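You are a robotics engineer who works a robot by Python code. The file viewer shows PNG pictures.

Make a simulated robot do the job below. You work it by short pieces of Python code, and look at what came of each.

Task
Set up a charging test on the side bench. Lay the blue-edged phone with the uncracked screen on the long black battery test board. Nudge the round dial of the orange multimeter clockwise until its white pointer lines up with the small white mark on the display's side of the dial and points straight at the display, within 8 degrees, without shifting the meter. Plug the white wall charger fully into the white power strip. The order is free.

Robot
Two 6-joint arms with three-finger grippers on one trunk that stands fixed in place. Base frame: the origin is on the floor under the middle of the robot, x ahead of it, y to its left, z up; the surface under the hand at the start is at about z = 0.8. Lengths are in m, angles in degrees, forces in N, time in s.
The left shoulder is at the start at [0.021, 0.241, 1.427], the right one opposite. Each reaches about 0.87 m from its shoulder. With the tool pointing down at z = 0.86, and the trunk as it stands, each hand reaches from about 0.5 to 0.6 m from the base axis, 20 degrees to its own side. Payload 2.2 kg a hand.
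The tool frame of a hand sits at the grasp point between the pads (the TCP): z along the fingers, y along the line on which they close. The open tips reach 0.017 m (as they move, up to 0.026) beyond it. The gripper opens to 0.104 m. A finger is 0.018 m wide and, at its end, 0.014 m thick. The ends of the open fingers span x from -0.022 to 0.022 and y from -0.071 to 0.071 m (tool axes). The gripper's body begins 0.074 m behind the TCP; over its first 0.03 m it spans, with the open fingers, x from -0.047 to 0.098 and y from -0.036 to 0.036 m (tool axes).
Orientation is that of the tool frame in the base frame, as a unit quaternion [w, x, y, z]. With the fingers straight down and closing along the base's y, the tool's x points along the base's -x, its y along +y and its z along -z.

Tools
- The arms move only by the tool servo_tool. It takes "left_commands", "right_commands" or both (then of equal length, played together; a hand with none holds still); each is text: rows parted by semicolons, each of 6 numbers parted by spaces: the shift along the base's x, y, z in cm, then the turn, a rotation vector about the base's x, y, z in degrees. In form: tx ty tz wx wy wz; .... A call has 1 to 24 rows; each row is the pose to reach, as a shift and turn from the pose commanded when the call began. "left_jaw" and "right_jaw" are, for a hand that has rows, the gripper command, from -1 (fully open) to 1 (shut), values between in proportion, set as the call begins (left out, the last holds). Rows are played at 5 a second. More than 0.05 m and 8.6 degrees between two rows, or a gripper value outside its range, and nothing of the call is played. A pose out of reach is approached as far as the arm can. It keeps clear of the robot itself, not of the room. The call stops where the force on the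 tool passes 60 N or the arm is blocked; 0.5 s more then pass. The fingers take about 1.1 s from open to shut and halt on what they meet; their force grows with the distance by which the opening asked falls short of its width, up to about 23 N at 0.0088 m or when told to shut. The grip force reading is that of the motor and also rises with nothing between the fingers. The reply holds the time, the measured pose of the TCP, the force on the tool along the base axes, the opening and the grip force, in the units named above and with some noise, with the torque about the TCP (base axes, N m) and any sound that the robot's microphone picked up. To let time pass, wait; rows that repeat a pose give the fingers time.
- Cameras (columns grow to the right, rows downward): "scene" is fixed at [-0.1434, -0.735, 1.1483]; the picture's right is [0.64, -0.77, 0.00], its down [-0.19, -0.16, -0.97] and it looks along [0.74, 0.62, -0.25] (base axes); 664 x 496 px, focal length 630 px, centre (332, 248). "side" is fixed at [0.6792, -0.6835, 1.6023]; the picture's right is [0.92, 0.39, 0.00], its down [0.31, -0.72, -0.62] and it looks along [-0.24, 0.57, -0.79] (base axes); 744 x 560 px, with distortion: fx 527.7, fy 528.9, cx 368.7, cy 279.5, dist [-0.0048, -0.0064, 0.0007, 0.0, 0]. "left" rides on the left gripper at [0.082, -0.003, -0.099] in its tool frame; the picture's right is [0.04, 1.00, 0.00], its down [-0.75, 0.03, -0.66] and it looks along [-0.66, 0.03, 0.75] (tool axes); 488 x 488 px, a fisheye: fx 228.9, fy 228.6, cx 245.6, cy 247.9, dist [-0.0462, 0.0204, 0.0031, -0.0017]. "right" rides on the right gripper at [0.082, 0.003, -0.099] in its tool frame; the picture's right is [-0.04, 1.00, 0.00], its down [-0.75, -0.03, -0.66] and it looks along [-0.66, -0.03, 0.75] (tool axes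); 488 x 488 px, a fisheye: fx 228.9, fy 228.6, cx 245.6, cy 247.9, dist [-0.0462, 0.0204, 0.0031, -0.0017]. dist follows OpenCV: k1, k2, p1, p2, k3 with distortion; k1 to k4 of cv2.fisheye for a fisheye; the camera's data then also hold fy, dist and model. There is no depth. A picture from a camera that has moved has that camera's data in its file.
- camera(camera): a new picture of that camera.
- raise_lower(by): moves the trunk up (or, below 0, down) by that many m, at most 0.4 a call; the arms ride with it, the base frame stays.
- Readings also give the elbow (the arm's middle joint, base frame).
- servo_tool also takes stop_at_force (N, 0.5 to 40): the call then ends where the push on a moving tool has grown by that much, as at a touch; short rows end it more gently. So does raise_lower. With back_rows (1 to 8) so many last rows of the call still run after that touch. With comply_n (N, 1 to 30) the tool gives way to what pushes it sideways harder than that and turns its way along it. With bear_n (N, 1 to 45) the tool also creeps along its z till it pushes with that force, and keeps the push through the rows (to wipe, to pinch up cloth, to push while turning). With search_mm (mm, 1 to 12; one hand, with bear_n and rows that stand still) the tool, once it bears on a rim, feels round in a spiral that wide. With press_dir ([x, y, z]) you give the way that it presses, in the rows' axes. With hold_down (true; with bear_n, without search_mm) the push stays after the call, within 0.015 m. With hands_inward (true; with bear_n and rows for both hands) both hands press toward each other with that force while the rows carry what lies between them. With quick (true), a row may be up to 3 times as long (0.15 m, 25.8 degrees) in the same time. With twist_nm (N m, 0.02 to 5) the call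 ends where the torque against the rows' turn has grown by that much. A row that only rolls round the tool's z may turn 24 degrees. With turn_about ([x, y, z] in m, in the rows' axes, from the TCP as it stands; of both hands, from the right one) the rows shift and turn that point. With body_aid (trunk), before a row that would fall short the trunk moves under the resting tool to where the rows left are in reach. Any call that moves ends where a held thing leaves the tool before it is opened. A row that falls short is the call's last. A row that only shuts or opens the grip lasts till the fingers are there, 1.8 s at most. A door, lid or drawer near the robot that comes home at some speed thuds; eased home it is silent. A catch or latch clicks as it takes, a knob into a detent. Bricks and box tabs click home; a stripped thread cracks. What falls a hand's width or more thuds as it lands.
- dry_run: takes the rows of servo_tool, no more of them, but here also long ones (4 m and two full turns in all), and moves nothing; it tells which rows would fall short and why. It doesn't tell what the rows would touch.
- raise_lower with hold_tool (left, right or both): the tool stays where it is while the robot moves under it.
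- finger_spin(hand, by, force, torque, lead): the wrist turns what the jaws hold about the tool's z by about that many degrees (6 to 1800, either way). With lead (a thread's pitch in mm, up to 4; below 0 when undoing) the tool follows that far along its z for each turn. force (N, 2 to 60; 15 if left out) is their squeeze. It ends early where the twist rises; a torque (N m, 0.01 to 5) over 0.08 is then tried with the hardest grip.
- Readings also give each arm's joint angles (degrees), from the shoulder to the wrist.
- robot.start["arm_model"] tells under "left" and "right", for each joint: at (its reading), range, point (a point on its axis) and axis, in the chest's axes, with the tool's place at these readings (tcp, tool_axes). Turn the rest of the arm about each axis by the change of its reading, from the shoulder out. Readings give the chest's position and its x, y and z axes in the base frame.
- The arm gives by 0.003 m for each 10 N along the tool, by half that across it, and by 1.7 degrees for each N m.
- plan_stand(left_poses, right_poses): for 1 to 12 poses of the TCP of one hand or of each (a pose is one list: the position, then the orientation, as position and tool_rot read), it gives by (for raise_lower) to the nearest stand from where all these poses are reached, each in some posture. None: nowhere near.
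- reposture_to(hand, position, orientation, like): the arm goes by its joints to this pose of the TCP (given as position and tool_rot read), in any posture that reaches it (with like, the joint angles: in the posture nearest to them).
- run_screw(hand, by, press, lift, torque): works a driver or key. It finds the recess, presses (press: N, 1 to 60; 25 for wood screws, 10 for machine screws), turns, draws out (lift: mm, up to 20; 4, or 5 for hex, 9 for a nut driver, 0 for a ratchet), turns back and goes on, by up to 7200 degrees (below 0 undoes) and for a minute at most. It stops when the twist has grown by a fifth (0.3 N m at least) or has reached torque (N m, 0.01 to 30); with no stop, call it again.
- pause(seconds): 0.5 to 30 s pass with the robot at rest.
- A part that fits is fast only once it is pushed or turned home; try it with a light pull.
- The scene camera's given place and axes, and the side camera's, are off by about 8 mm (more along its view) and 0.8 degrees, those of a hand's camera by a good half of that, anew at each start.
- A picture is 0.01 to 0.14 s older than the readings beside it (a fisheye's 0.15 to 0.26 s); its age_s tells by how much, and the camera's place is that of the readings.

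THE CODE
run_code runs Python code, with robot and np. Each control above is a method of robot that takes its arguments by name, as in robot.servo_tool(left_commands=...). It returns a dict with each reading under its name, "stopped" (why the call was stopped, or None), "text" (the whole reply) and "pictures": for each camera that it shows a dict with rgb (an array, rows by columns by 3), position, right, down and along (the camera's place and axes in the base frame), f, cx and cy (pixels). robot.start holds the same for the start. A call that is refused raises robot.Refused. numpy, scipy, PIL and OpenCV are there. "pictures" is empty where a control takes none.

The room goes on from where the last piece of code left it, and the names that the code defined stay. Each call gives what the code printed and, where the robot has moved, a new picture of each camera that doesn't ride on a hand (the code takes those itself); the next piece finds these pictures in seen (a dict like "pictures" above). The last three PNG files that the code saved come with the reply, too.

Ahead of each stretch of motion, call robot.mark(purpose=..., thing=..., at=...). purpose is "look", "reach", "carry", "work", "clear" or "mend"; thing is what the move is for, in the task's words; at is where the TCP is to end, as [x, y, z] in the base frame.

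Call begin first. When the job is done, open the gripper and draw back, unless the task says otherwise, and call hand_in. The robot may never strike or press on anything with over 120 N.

Request:
begin()

```text
The code runs in /workdir/runs/start0.
time_s: 0.0
left_position: [0.502, 0.2405, 1.028]
left_tool_rot: [0.0, 0.0, 1.0, 0.0]
left_contact_force: [0.1, -0.5, -0.3]
left_moment: [-0.02, 0.01, -0.02]
left_finger_gap: 0.104
left_grasp_force: 0.2
left_joint angles: [26.6, 0.0, 0.0, 88.8, 0.0, -115.2, 0.0]
left_elbow: [0.2016, 0.2421, 1.1319]
right_position: [0.4032, -0.494, 1.0296]
right_tool_rot: [0.001, 0.0, 1.0, 0.0]
right_contact_force: [0.5, 0.4, 1.1]
right_moment: [0.01, 0.0, 0.02]
right_finger_gap: 0.1041
right_grasp_force: 0.0
right_joint angles: [9.2, 46.1, 0.0, 94.2, 46.6, -101.9, 3.1]
right_elbow: [0.0879, -0.4879, 1.1963]
trunk travel left (down, up): [-0.619, 0.123]
chest position: [0.0012, 0.0002, 1.4271]
chest axes: [[1.0, 0.0, -0.0035], [0.0, 1.0, 0.0001], [0.0035, -0.0001, 1.0]]
at 0 s; pictures: scene, side
```

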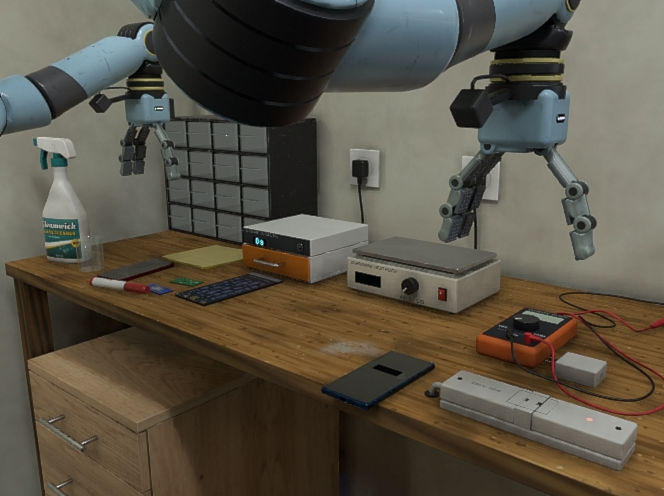

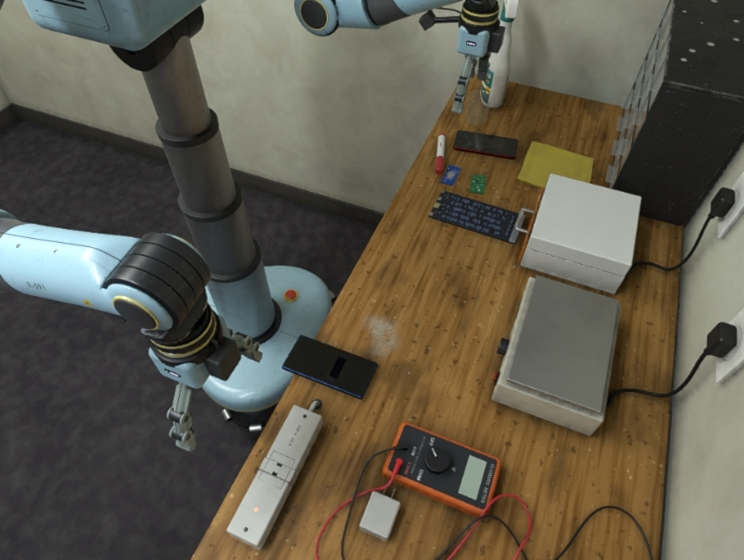

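```python
from PIL import Image
import cv2
print(robot.start.keys())
P={}
for c in ['scene','side','left','right']:
    r=robot.camera(camera=c)
    P[c]=r['pictures'][c]
    print(c,{k:v for k,v in P[c].items() if k!='rgb'})
    Image.fromarray(P[c]['rgb']).save(f'{c}0.png')
def crop(p,box,s,name):
    im=Image.fromarray(p['rgb']).crop(box)
    im=im.resize((im.width*s,im.height*s),Image.BICUBIC); im.save(name)
crop(P['side'],(200,310,560,560),4,'a.png')
crop(P['right'],(0,0,488,488),2,'b.png')
crop(P['left'],(0,0,488,488),2,'c.png')
print(robot.start['arm_model'])
```

```text
dict_keys(['stopped', 'text', 'time_s', 'left_position', 'left_tool_rot', 'left_contact_force', 'left_moment', 'left_finger_gap', 'left_grasp_force', 'left_joint angles', 'left_elbow', 'right_position', 'right_tool_rot', 'right_contact_force', 'right_moment', 'right_finger_gap', 'right_grasp_force', 'right_joint angles', 'right_elbow', 'trunk travel left (down, up)', 'chest position', 'chest axes', 'pictures', 'arm_model'])
scene {'position': array([-0.1434, -0.735 ,  1.1483]), 'right': array([ 0.6428, -0.766 ,  0.    ]), 'down': array([-0.1886, -0.1583, -0.9692]), 'along': array([ 0.7424,  0.623 , -0.2462]), 'f': 630.4, 'cx': 332.0, 'cy': 248.0, 'age_s': 0.025}
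side {'position': array([ 0.6792, -0.6835,  1.6023]), 'right': array([0.9203, 0.3913, 0.    ]), 'down': array([ 0.3082, -0.7248, -0.6161]), 'along': array([-0.2411,  0.567 , -0.7877]), 'f': 527.7, 'cx': 368.7, 'cy': 279.5, 'fy': 528.9, 'dist': array([-0.0048, -0.0064,  0.0007,  0.    ,  0.    ]), 'model': 'radial', 'age_s': 0.043}
left {'position': array([0.4189, 0.2379, 1.1278]), 'right': array([-4.010e-02,  9.992e-01, -8.000e-04]), 'down': array([0.7538, 0.0308, 0.6563]), 'along': array([ 0.6559,  0.0258, -0.7545]), 'f': 228.9, 'cx': 245.6, 'cy': 247.9, 'fy': 228.6, 'dist': array([-0.0462,  0.0204,  0.0031, -0.0017]), 'model': 'fisheye', 'age_s': 0.207}
right {'position': array([ 0.3218, -0.4914,  1.1285]), 'right': array([ 3.860e-02,  9.992e-01, -7.000e-04]), 'down': array([ 0.7536, -0.0286,  0.6567]), 'along': array([ 0.6562, -0.0259, -0.7542]), 'f': 228.9, 'cx': 245.6, 'cy': 247.9, 'fy': 228.6, 'dist': array([-0.0462,  0.0204,  0.0031, -0.0017]), 'model': 'fisheye', 'age_s': 0.233}
{'left': {'at': [26.65, 0.0, 0.0, 88.77, 0.0, -115.17, 0.0], 'range': [[-66.0, 170.0], [-23.0, 147.0], [0.0, 0.0], [2.0, 144.0], [-164.0, 164.0], [-115.0, 115.0], [-172.0, 172.0]], 'point': [[0.0195, 0.1704, 0.0002], [0.0195, 0.2414, 0.0002], [0.0657, 0.2414, -0.0918], [0.2007, 0.2413, -0.2928], [0.3053, 0.2413, -0.2768], [0.4999, 0.2413, -0.1842], [0.5001, 0.2413, -0.2392]], 'axis': [[0.0, -1.0, 0.0001], [0.8936, 0.0001, 0.4488], [0.0, 0.0, 0.0], [0.0, -1.0, 0.0001], [-0.9031, -0.0001, -0.4295], [0.0, -1.0, 0.0001], [-0.0047, 0.0001, 1.0]], 'slides': [False, False, False, False, False, False, False], 'tcp': [0.5009, 0.2413, -0.3964], 'tool_axes': [[-1.0, 0.0, -0.0047], [0.0, 1.0, -0.0001], [0.0047, -0.0001, -1.0]]}, 'right': {'at': [9.2, 46.07, 0.0, 94.21, 46.61, -101.94, 3.07], 'range':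 [[-66.0, 170.0], [-23.0, 147.0], [0.0, 0.0], [2.0, 144.0], [-164.0, 164.0], [-115.0, 115.0], [-172.0, 172.0]], 'point': [[0.0195, -0.17, 0.0003], [0.0195, -0.241, 0.0003], [0.031, -0.3152, -0.0702], [0.0877, -0.4882, -0.2298], [0.1923, -0.5047, -0.229], [0.4026, -0.4933, -0.1837], [0.4027, -0.4933, -0.2387]], 'axis': [[0.0, -1.0, 0.0001], [-0.9871, 0.0, -0.1603], [0.0, 0.0, 0.0], [-0.1154, -0.6937, 0.7109], [0.9762, 0.0529, 0.2102], [0.054, -0.9985, 0.0007], [0.0033, -0.0005, -1.0]], 'slides': [False, False, False, False, False, False, False], 'tcp': [0.4033, -0.4934, -0.3959], 'tool_axes': [[-1.0, -0.0005, -0.0033], [-0.0005, 1.0, -0.0005], [0.0033, -0.0005, -1.0]]}}
at 0 s; pictures: a.png, b.png, c.png
```

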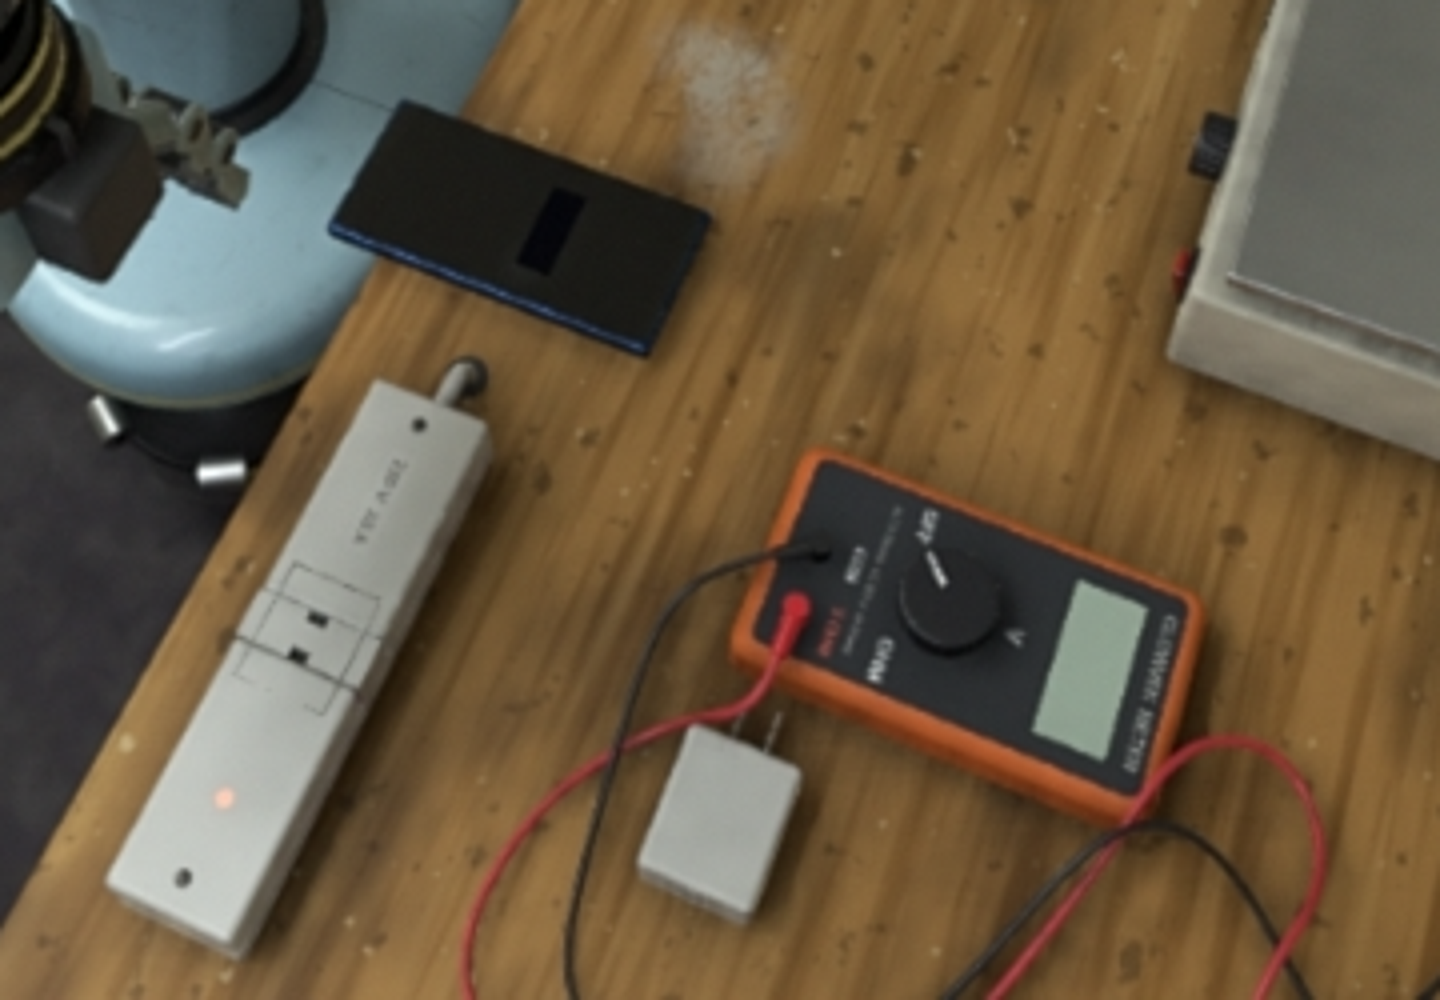

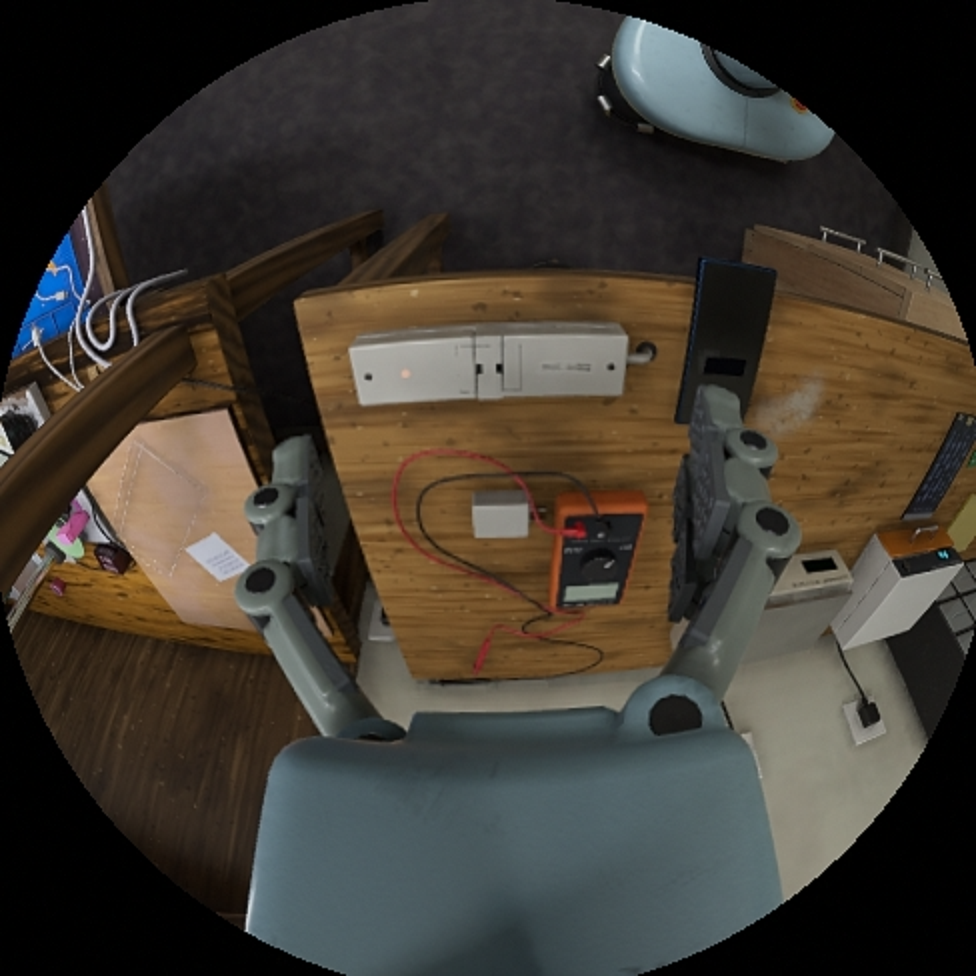

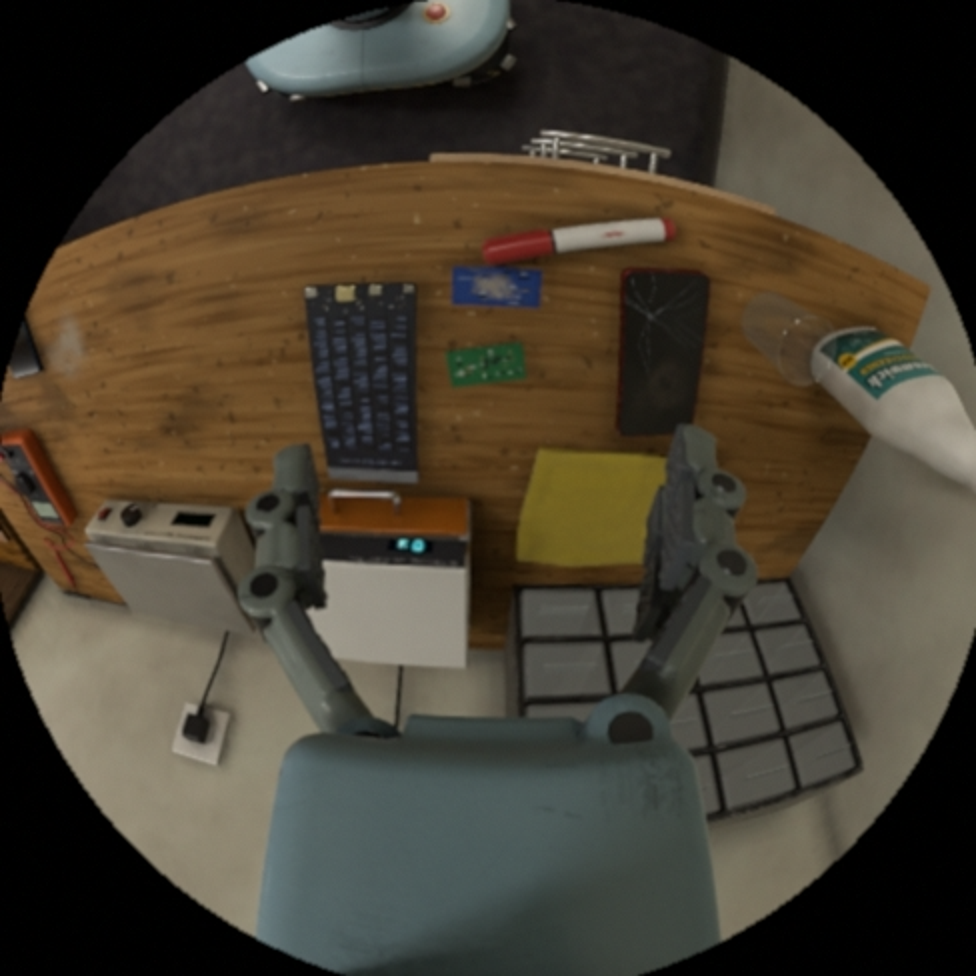

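```python
from scipy.spatial.transform import Rotation as Rot
from PIL import ImageDraw
np.set_printoptions(precision=4,suppress=True)
def Kof(p): return np.array([[p['f'],0,p['cx']],[0,p.get('fy',p['f']),p['cy']],[0,0,1.]])
def Rof(p): return np.array([p['right'],p['down'],p['along']]).T
def ray(p,uv):
    uv=np.array(uv,float).reshape(-1,1,2); K=Kof(p)
    m=p.get('model')
    if m=='fisheye': n=cv2.fisheye.undistortPoints(uv,K,np.array(p['dist'],float))
    elif m=='radial': n=cv2.undistortPoints(uv,K,np.array(p['dist'],float))
    else: n=cv2.undistortPoints(uv,K,None)
    n=n.reshape(-1,2); d=np.c_[n,np.ones(len(n))]@Rof(p).T
    return d/np.linalg.norm(d,axis=1,keepdims=True)
def proj(p,X):
    X=np.array(X,float).reshape(-1,3); c=(X-p['position'])@Rof(p); K=Kof(p); m=p.get('model')
    if m=='fisheye':
        r=np.hypot(c[:,0],c[:,1]); th=np.arctan2(r,c[:,2]); k=p['dist']
        td=th*(1+k[0]*th**2+k[1]*th**4+k[2]*th**6+k[3]*th**8)
        n=c[:,:2]*(td/np.maximum(r,1e-9))[:,None]
    else:
        n=c[:,:2]/c[:,2:]
        if m=='radial':
            k1,k2,p1,p2,k3=p['dist']; x,y=n.T; r2=x*x+y*y; g=1+k1*r2+k2*r2**2+k3*r2**3
            n=np.c_[x*g+2*p1*x*y+p2*(r2+2*x*x), y*g+p1*(r2+2*y*y)+2*p2*x*y]
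    return n*[K[0,0],K[1,1]]+K[:2,2]
def onz(p,uv,z):
    d=ray(p,uv); t=(z-p['position'][2])/d[:,2]; return p['position']+d*t[:,None]
def tri(*obs):
    A=np.zeros((3,3));b=np.zeros(3);L=[]
    for p,uv in obs:
        d=ray(p,uv)[0];M=np.eye(3)-np.outer(d,d);A+=M;b+=M@p['position'];L.append((M,p['position']))
    X=np.linalg.solve(A,b); return X,[round(float(np.linalg.norm(M@(X-o))),4) for M,o in L]
def snap(c,n=8):
    ps=[robot.camera(camera=c)['pictures'][c] for i in range(n)]
    p=dict(ps[-1]); p['rgb']=np.clip(np.mean([q['rgb'].astype(float) for q in ps],0)+.5,0,255).astype(np.uint8)
    for k in ['position','right','down','along']: p[k]=np.mean([q[k] for q in ps],0)
    return p
def crop(p,box,s,name,gam=1.0,step=10,pts=None):
    a=(255*(p['rgb']/255.)**gam).astype(np.uint8)
    im=Image.fromarray(a).crop(box)
    im=im.resize((im.width*s,im.height*s),Image.BICUBIC)
    d=ImageDraw.Draw(im)
    for u in range((box[0]//step+1)*step,box[2],step):
        x=(u-box[0]+.5)*s; d.line([x,0,x,8],fill=(255,255,0)); d.text((x-8,9),str(u),fill=(255,255,0))
    for v in range((box[1]//step+1)*step,box[3],step):
        y=(v-box[1]+.5)*s; d.line([0,y,8,y],fill=(255,255,0)); d.text((10,y-5),str(v),fill=(255,255,0))
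    if pts is not None:
        for u,v in pts:
            x=(u-box[0]+.5)*s;y=(v-box[1]+.5)*s; d.line([x-4,y,x+4,y],fill=(0,255,0));d.line([x,y-4,x,y+4],fill=(0,255,0))
    im.save(name)
def ortho(p,x0,x1,y0,y1,z,res,name,gam=1.0,step=0.01):
    # image: up=+x, left=+y
    xs=np.arange(x1,x0,-res); ys=np.arange(y1,y0,-res)
    Y,X=np.meshgrid(ys,xs); uv=proj(p,np.c_[X.ravel(),Y.ravel(),np.full(X.size,z)]).astype(np.float32)
    a=cv2.remap(p['rgb'],uv[:,0].reshape(X.shape),uv[:,1].reshape(X.shape),cv2.INTER_CUBIC)
    a=(255*(a/255.)**gam).astype(np.uint8)
    im=Image.fromarray(a); d=ImageDraw.Draw(im)
    for x in np.arange(np.ceil(x0/step)*step,x1,step):
        r=(x1-x)/res; d.line([0,r,8,r],fill=(255,255,0)); d.text((10,r-5),f'{x:.3f}',fill=(255,255,0))
    for y in np.arange(np.ceil(y0/step)*step,y1,step):
        c=(y1-y)/res; d.line([c,0,c,8],fill=(255,255,0)); d.text((c-14,9),f'{y:.3f}',fill=(255,255,0))
    if name: im.save(name)
    return im
P0={c:snap(c) for c in ['scene','side','left','right']}
crop(P0['scene'],(420,290,664,480),6,'a.png')
crop(P0['right'],(165,120,400,320),6,'b.png')
crop(P0['side'],(340,410,520,555),8,'c.png')
```

```text
at 0 s; pictures: a.png, b.png, c.png
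```

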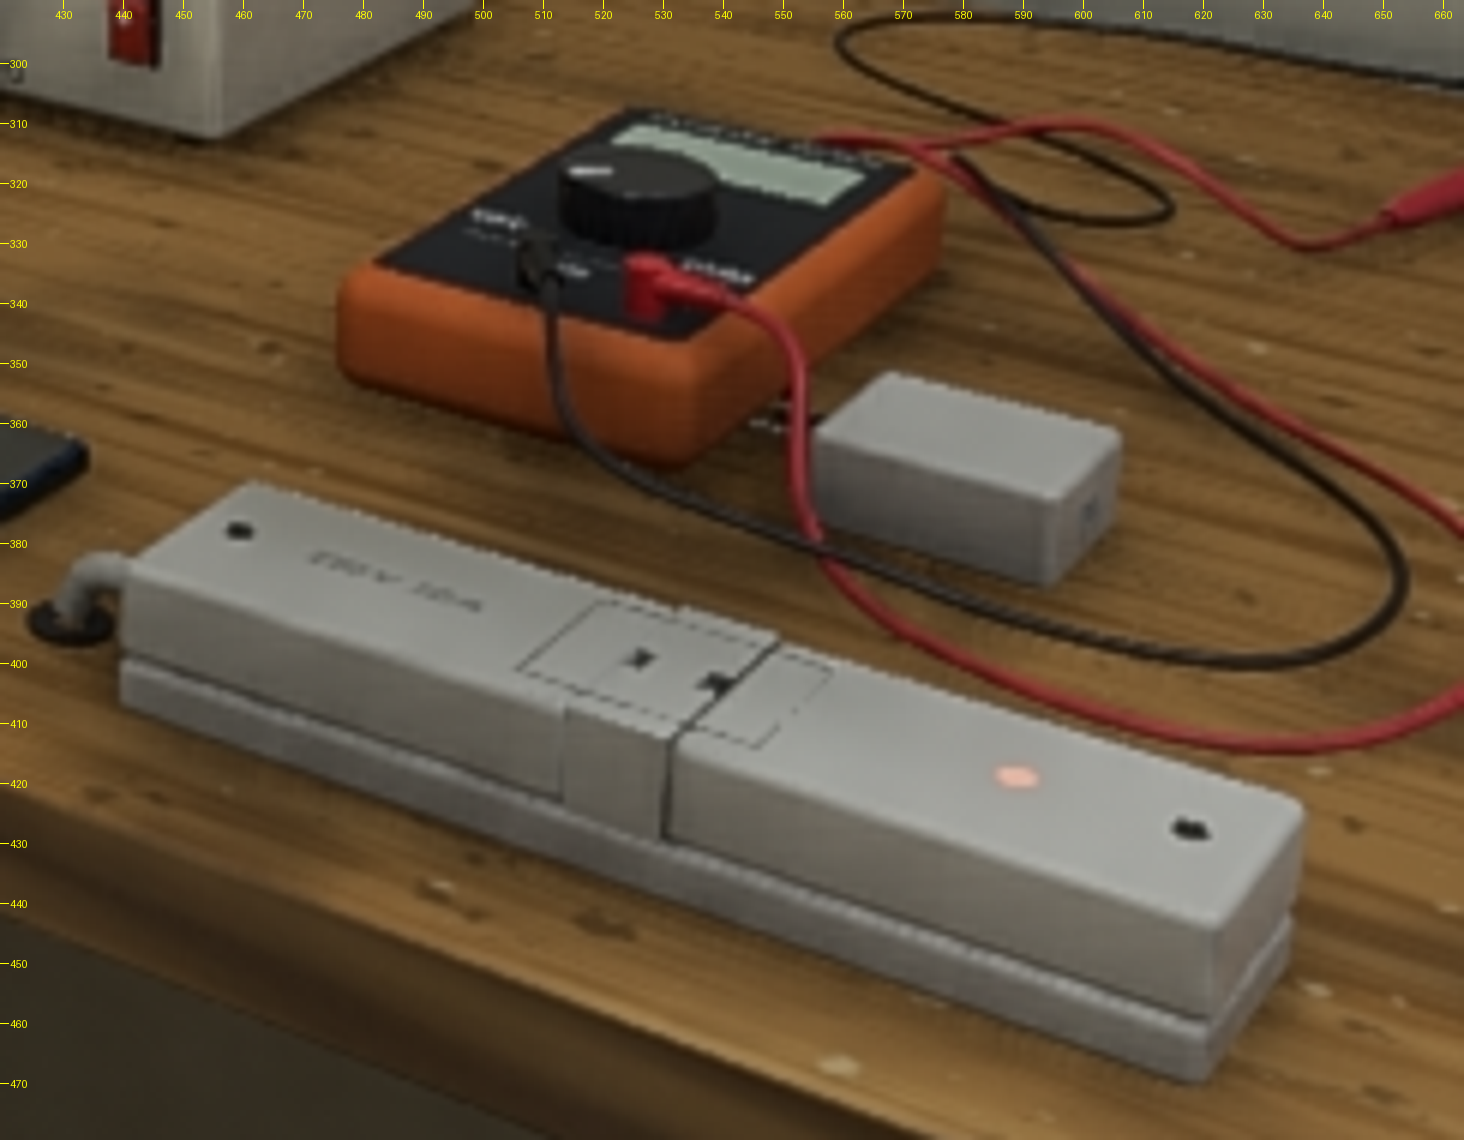

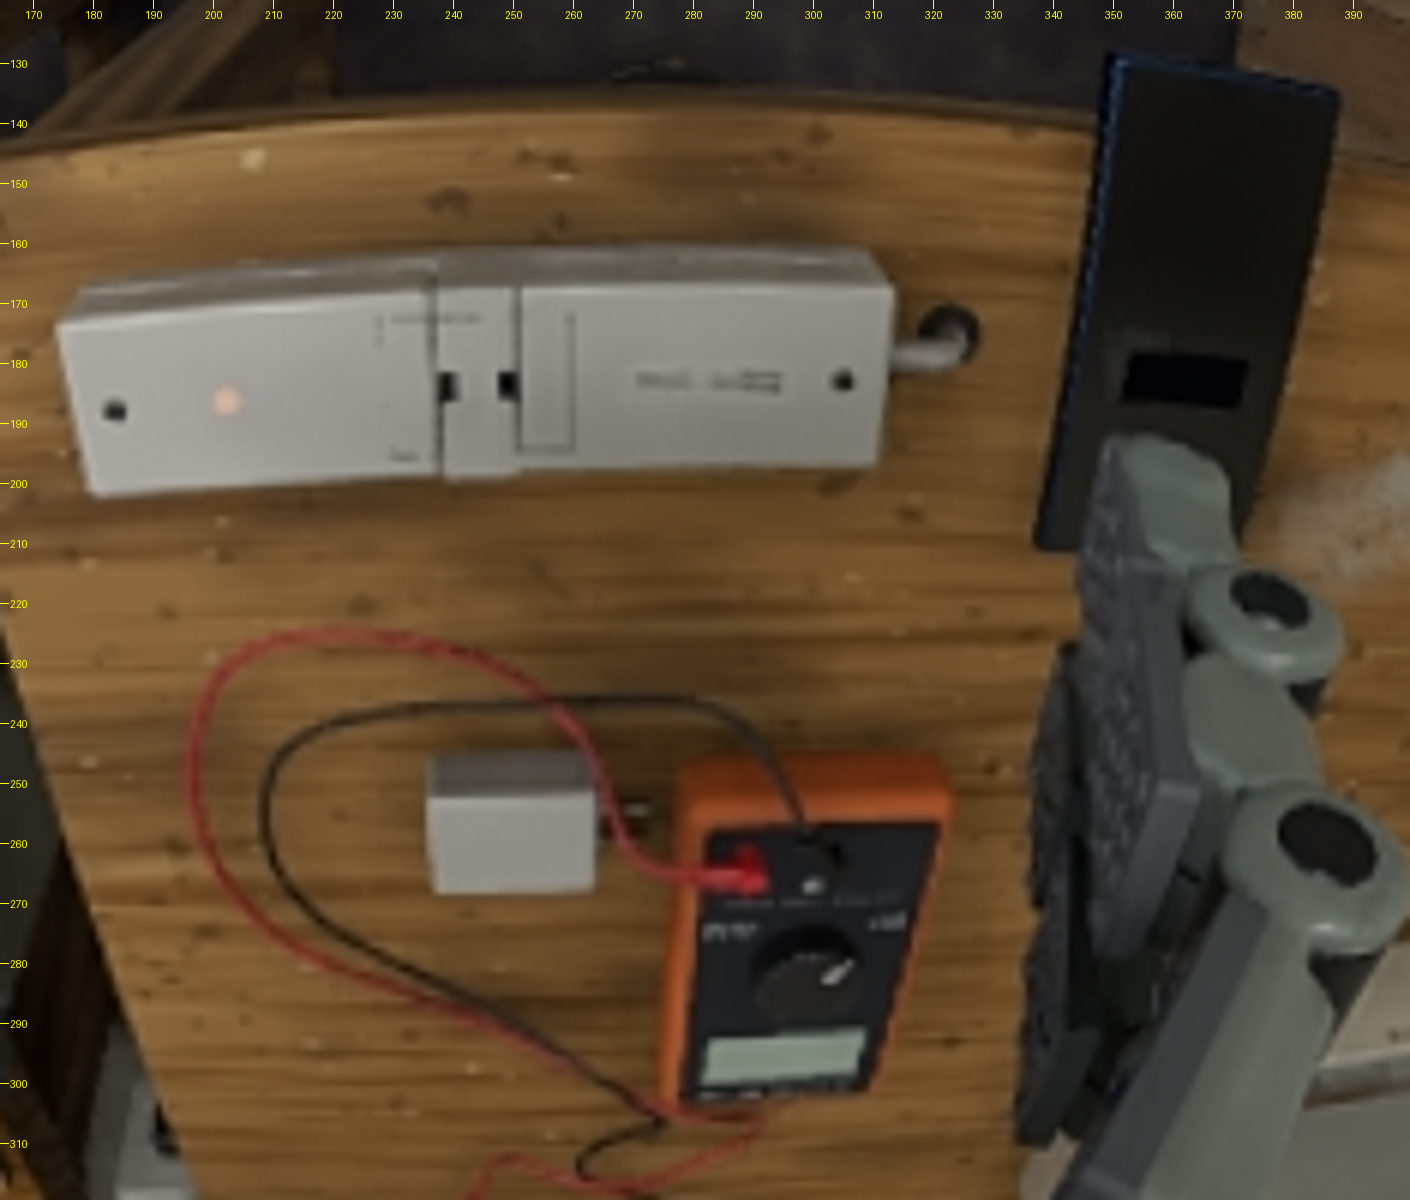

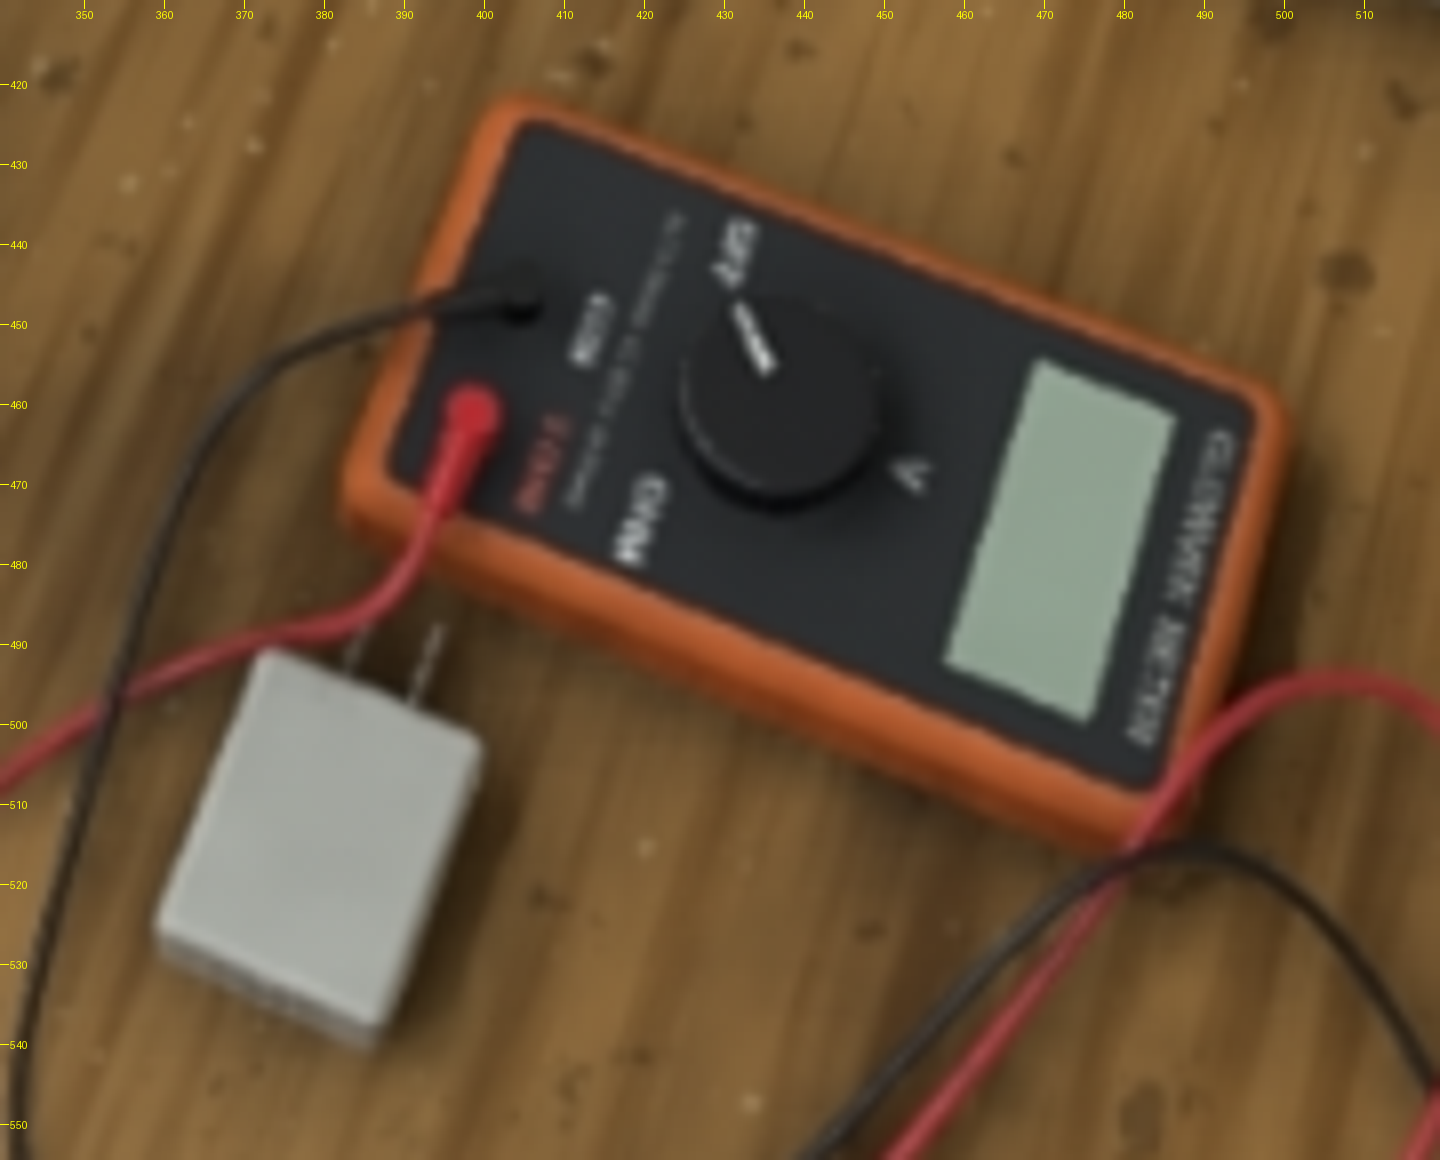

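```python
crop(P0['side'],(215,325,395,555),6,'a.png')
crop(P0['scene'],(160,250,450,420),5,'b.png')
crop(P0['side'],(410,125,560,255),8,'c.png')
```

```text
at 0 s; pictures: a.png, b.png, c.png
```

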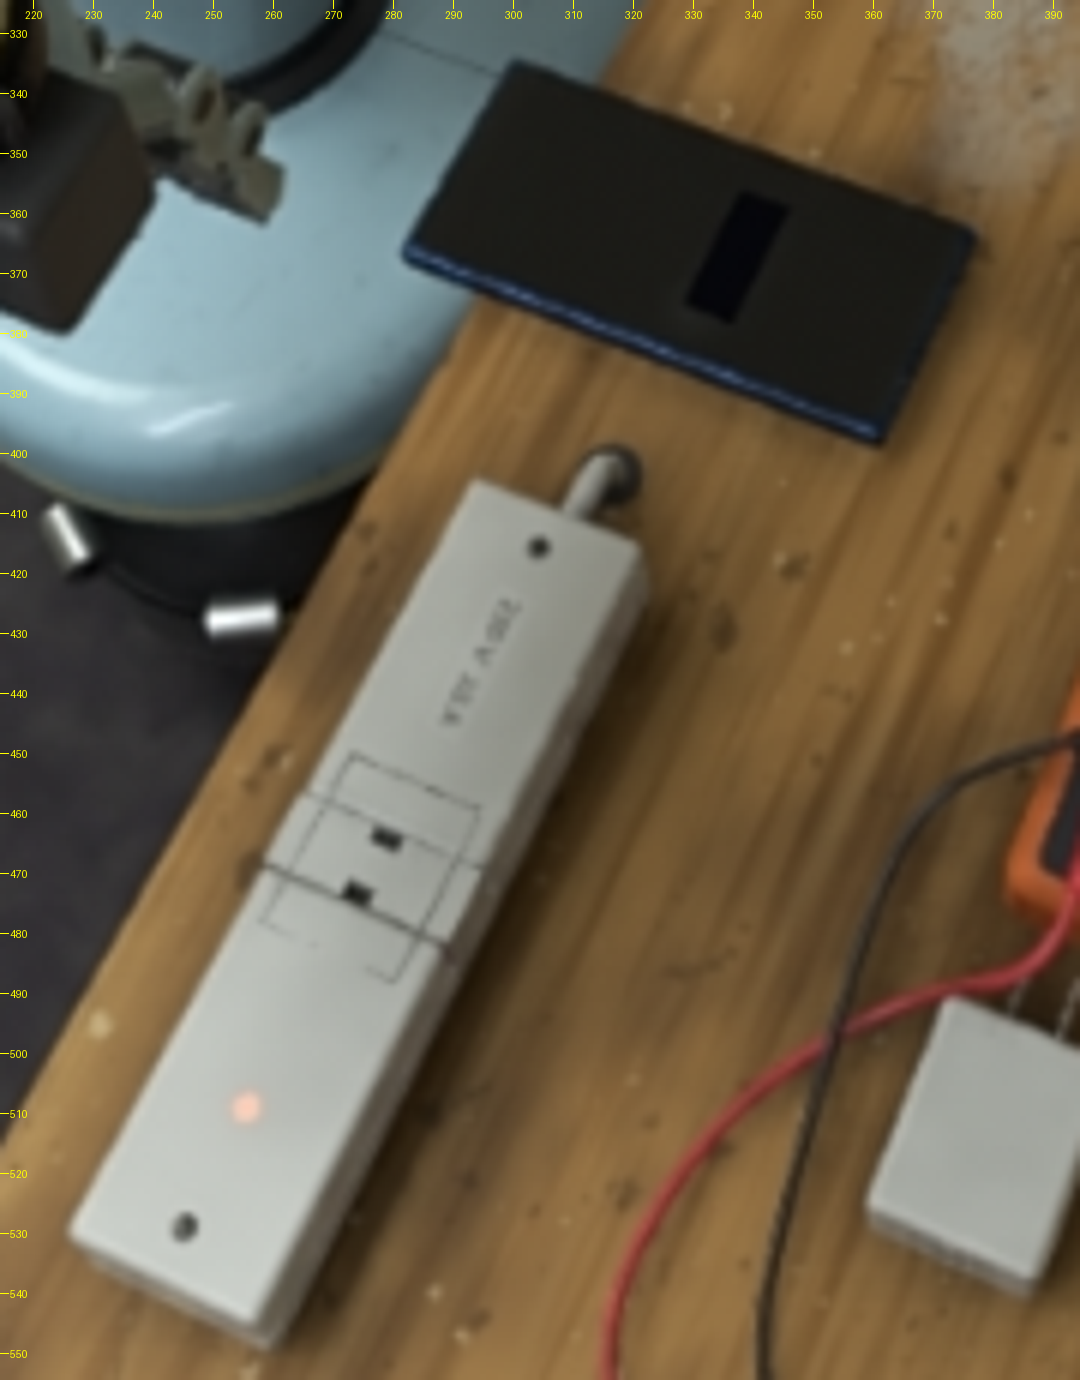

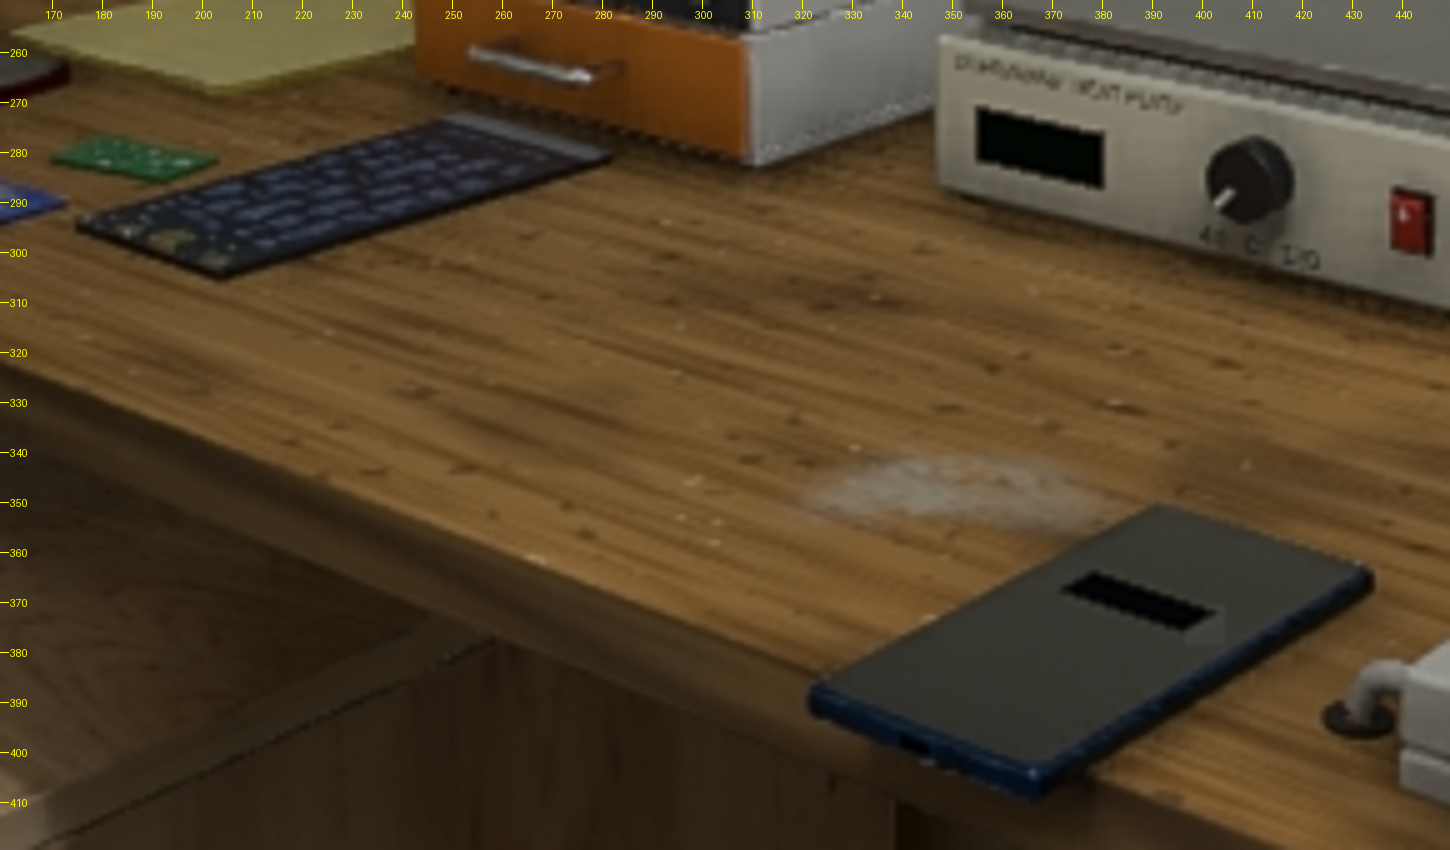

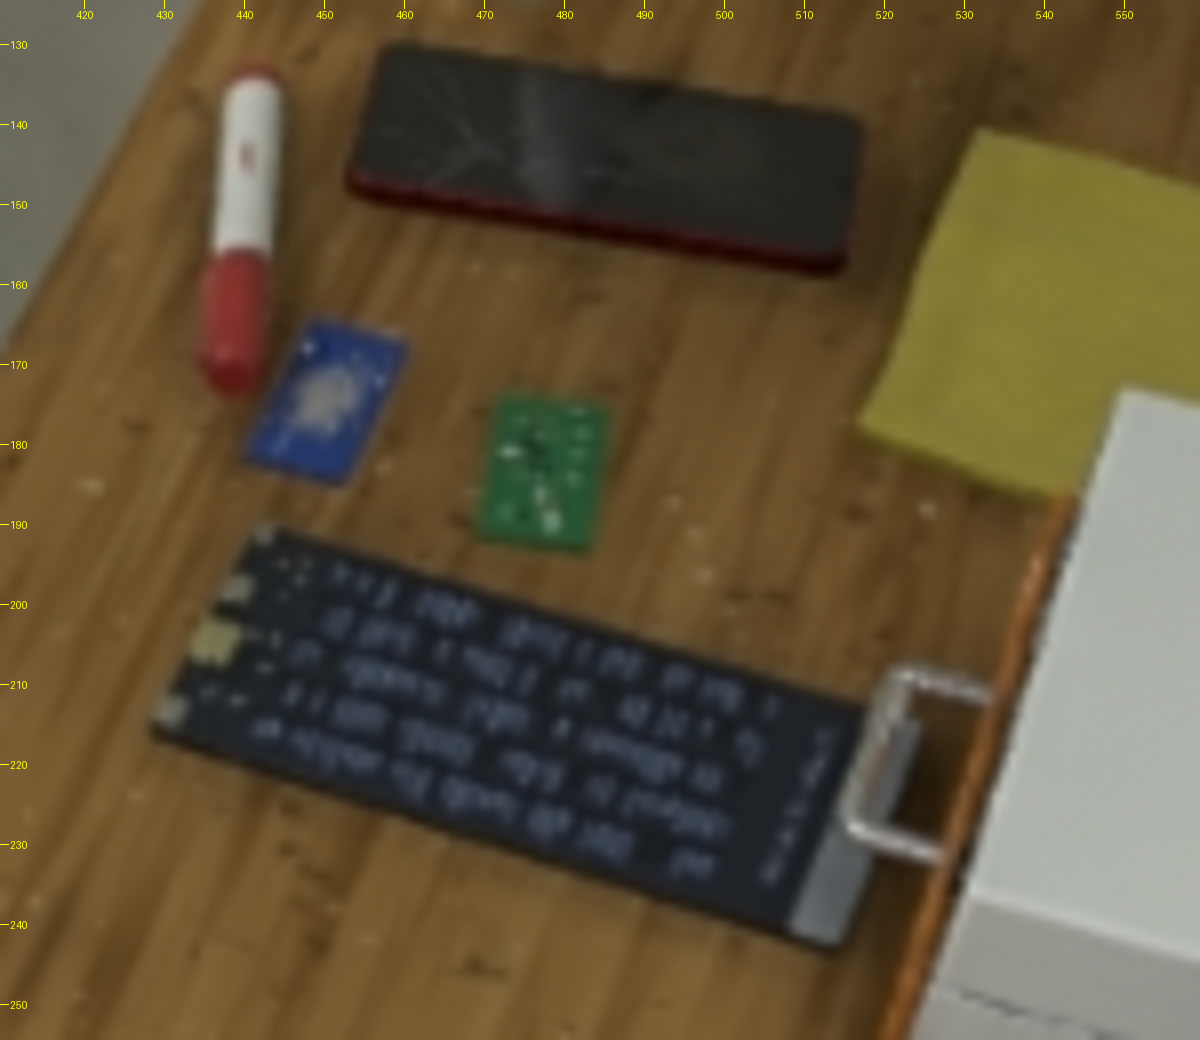

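```python
crop(P0['left'],(135,100,365,270),6,'a.png')
```

```text
at 0 s; pictures: a.png
```

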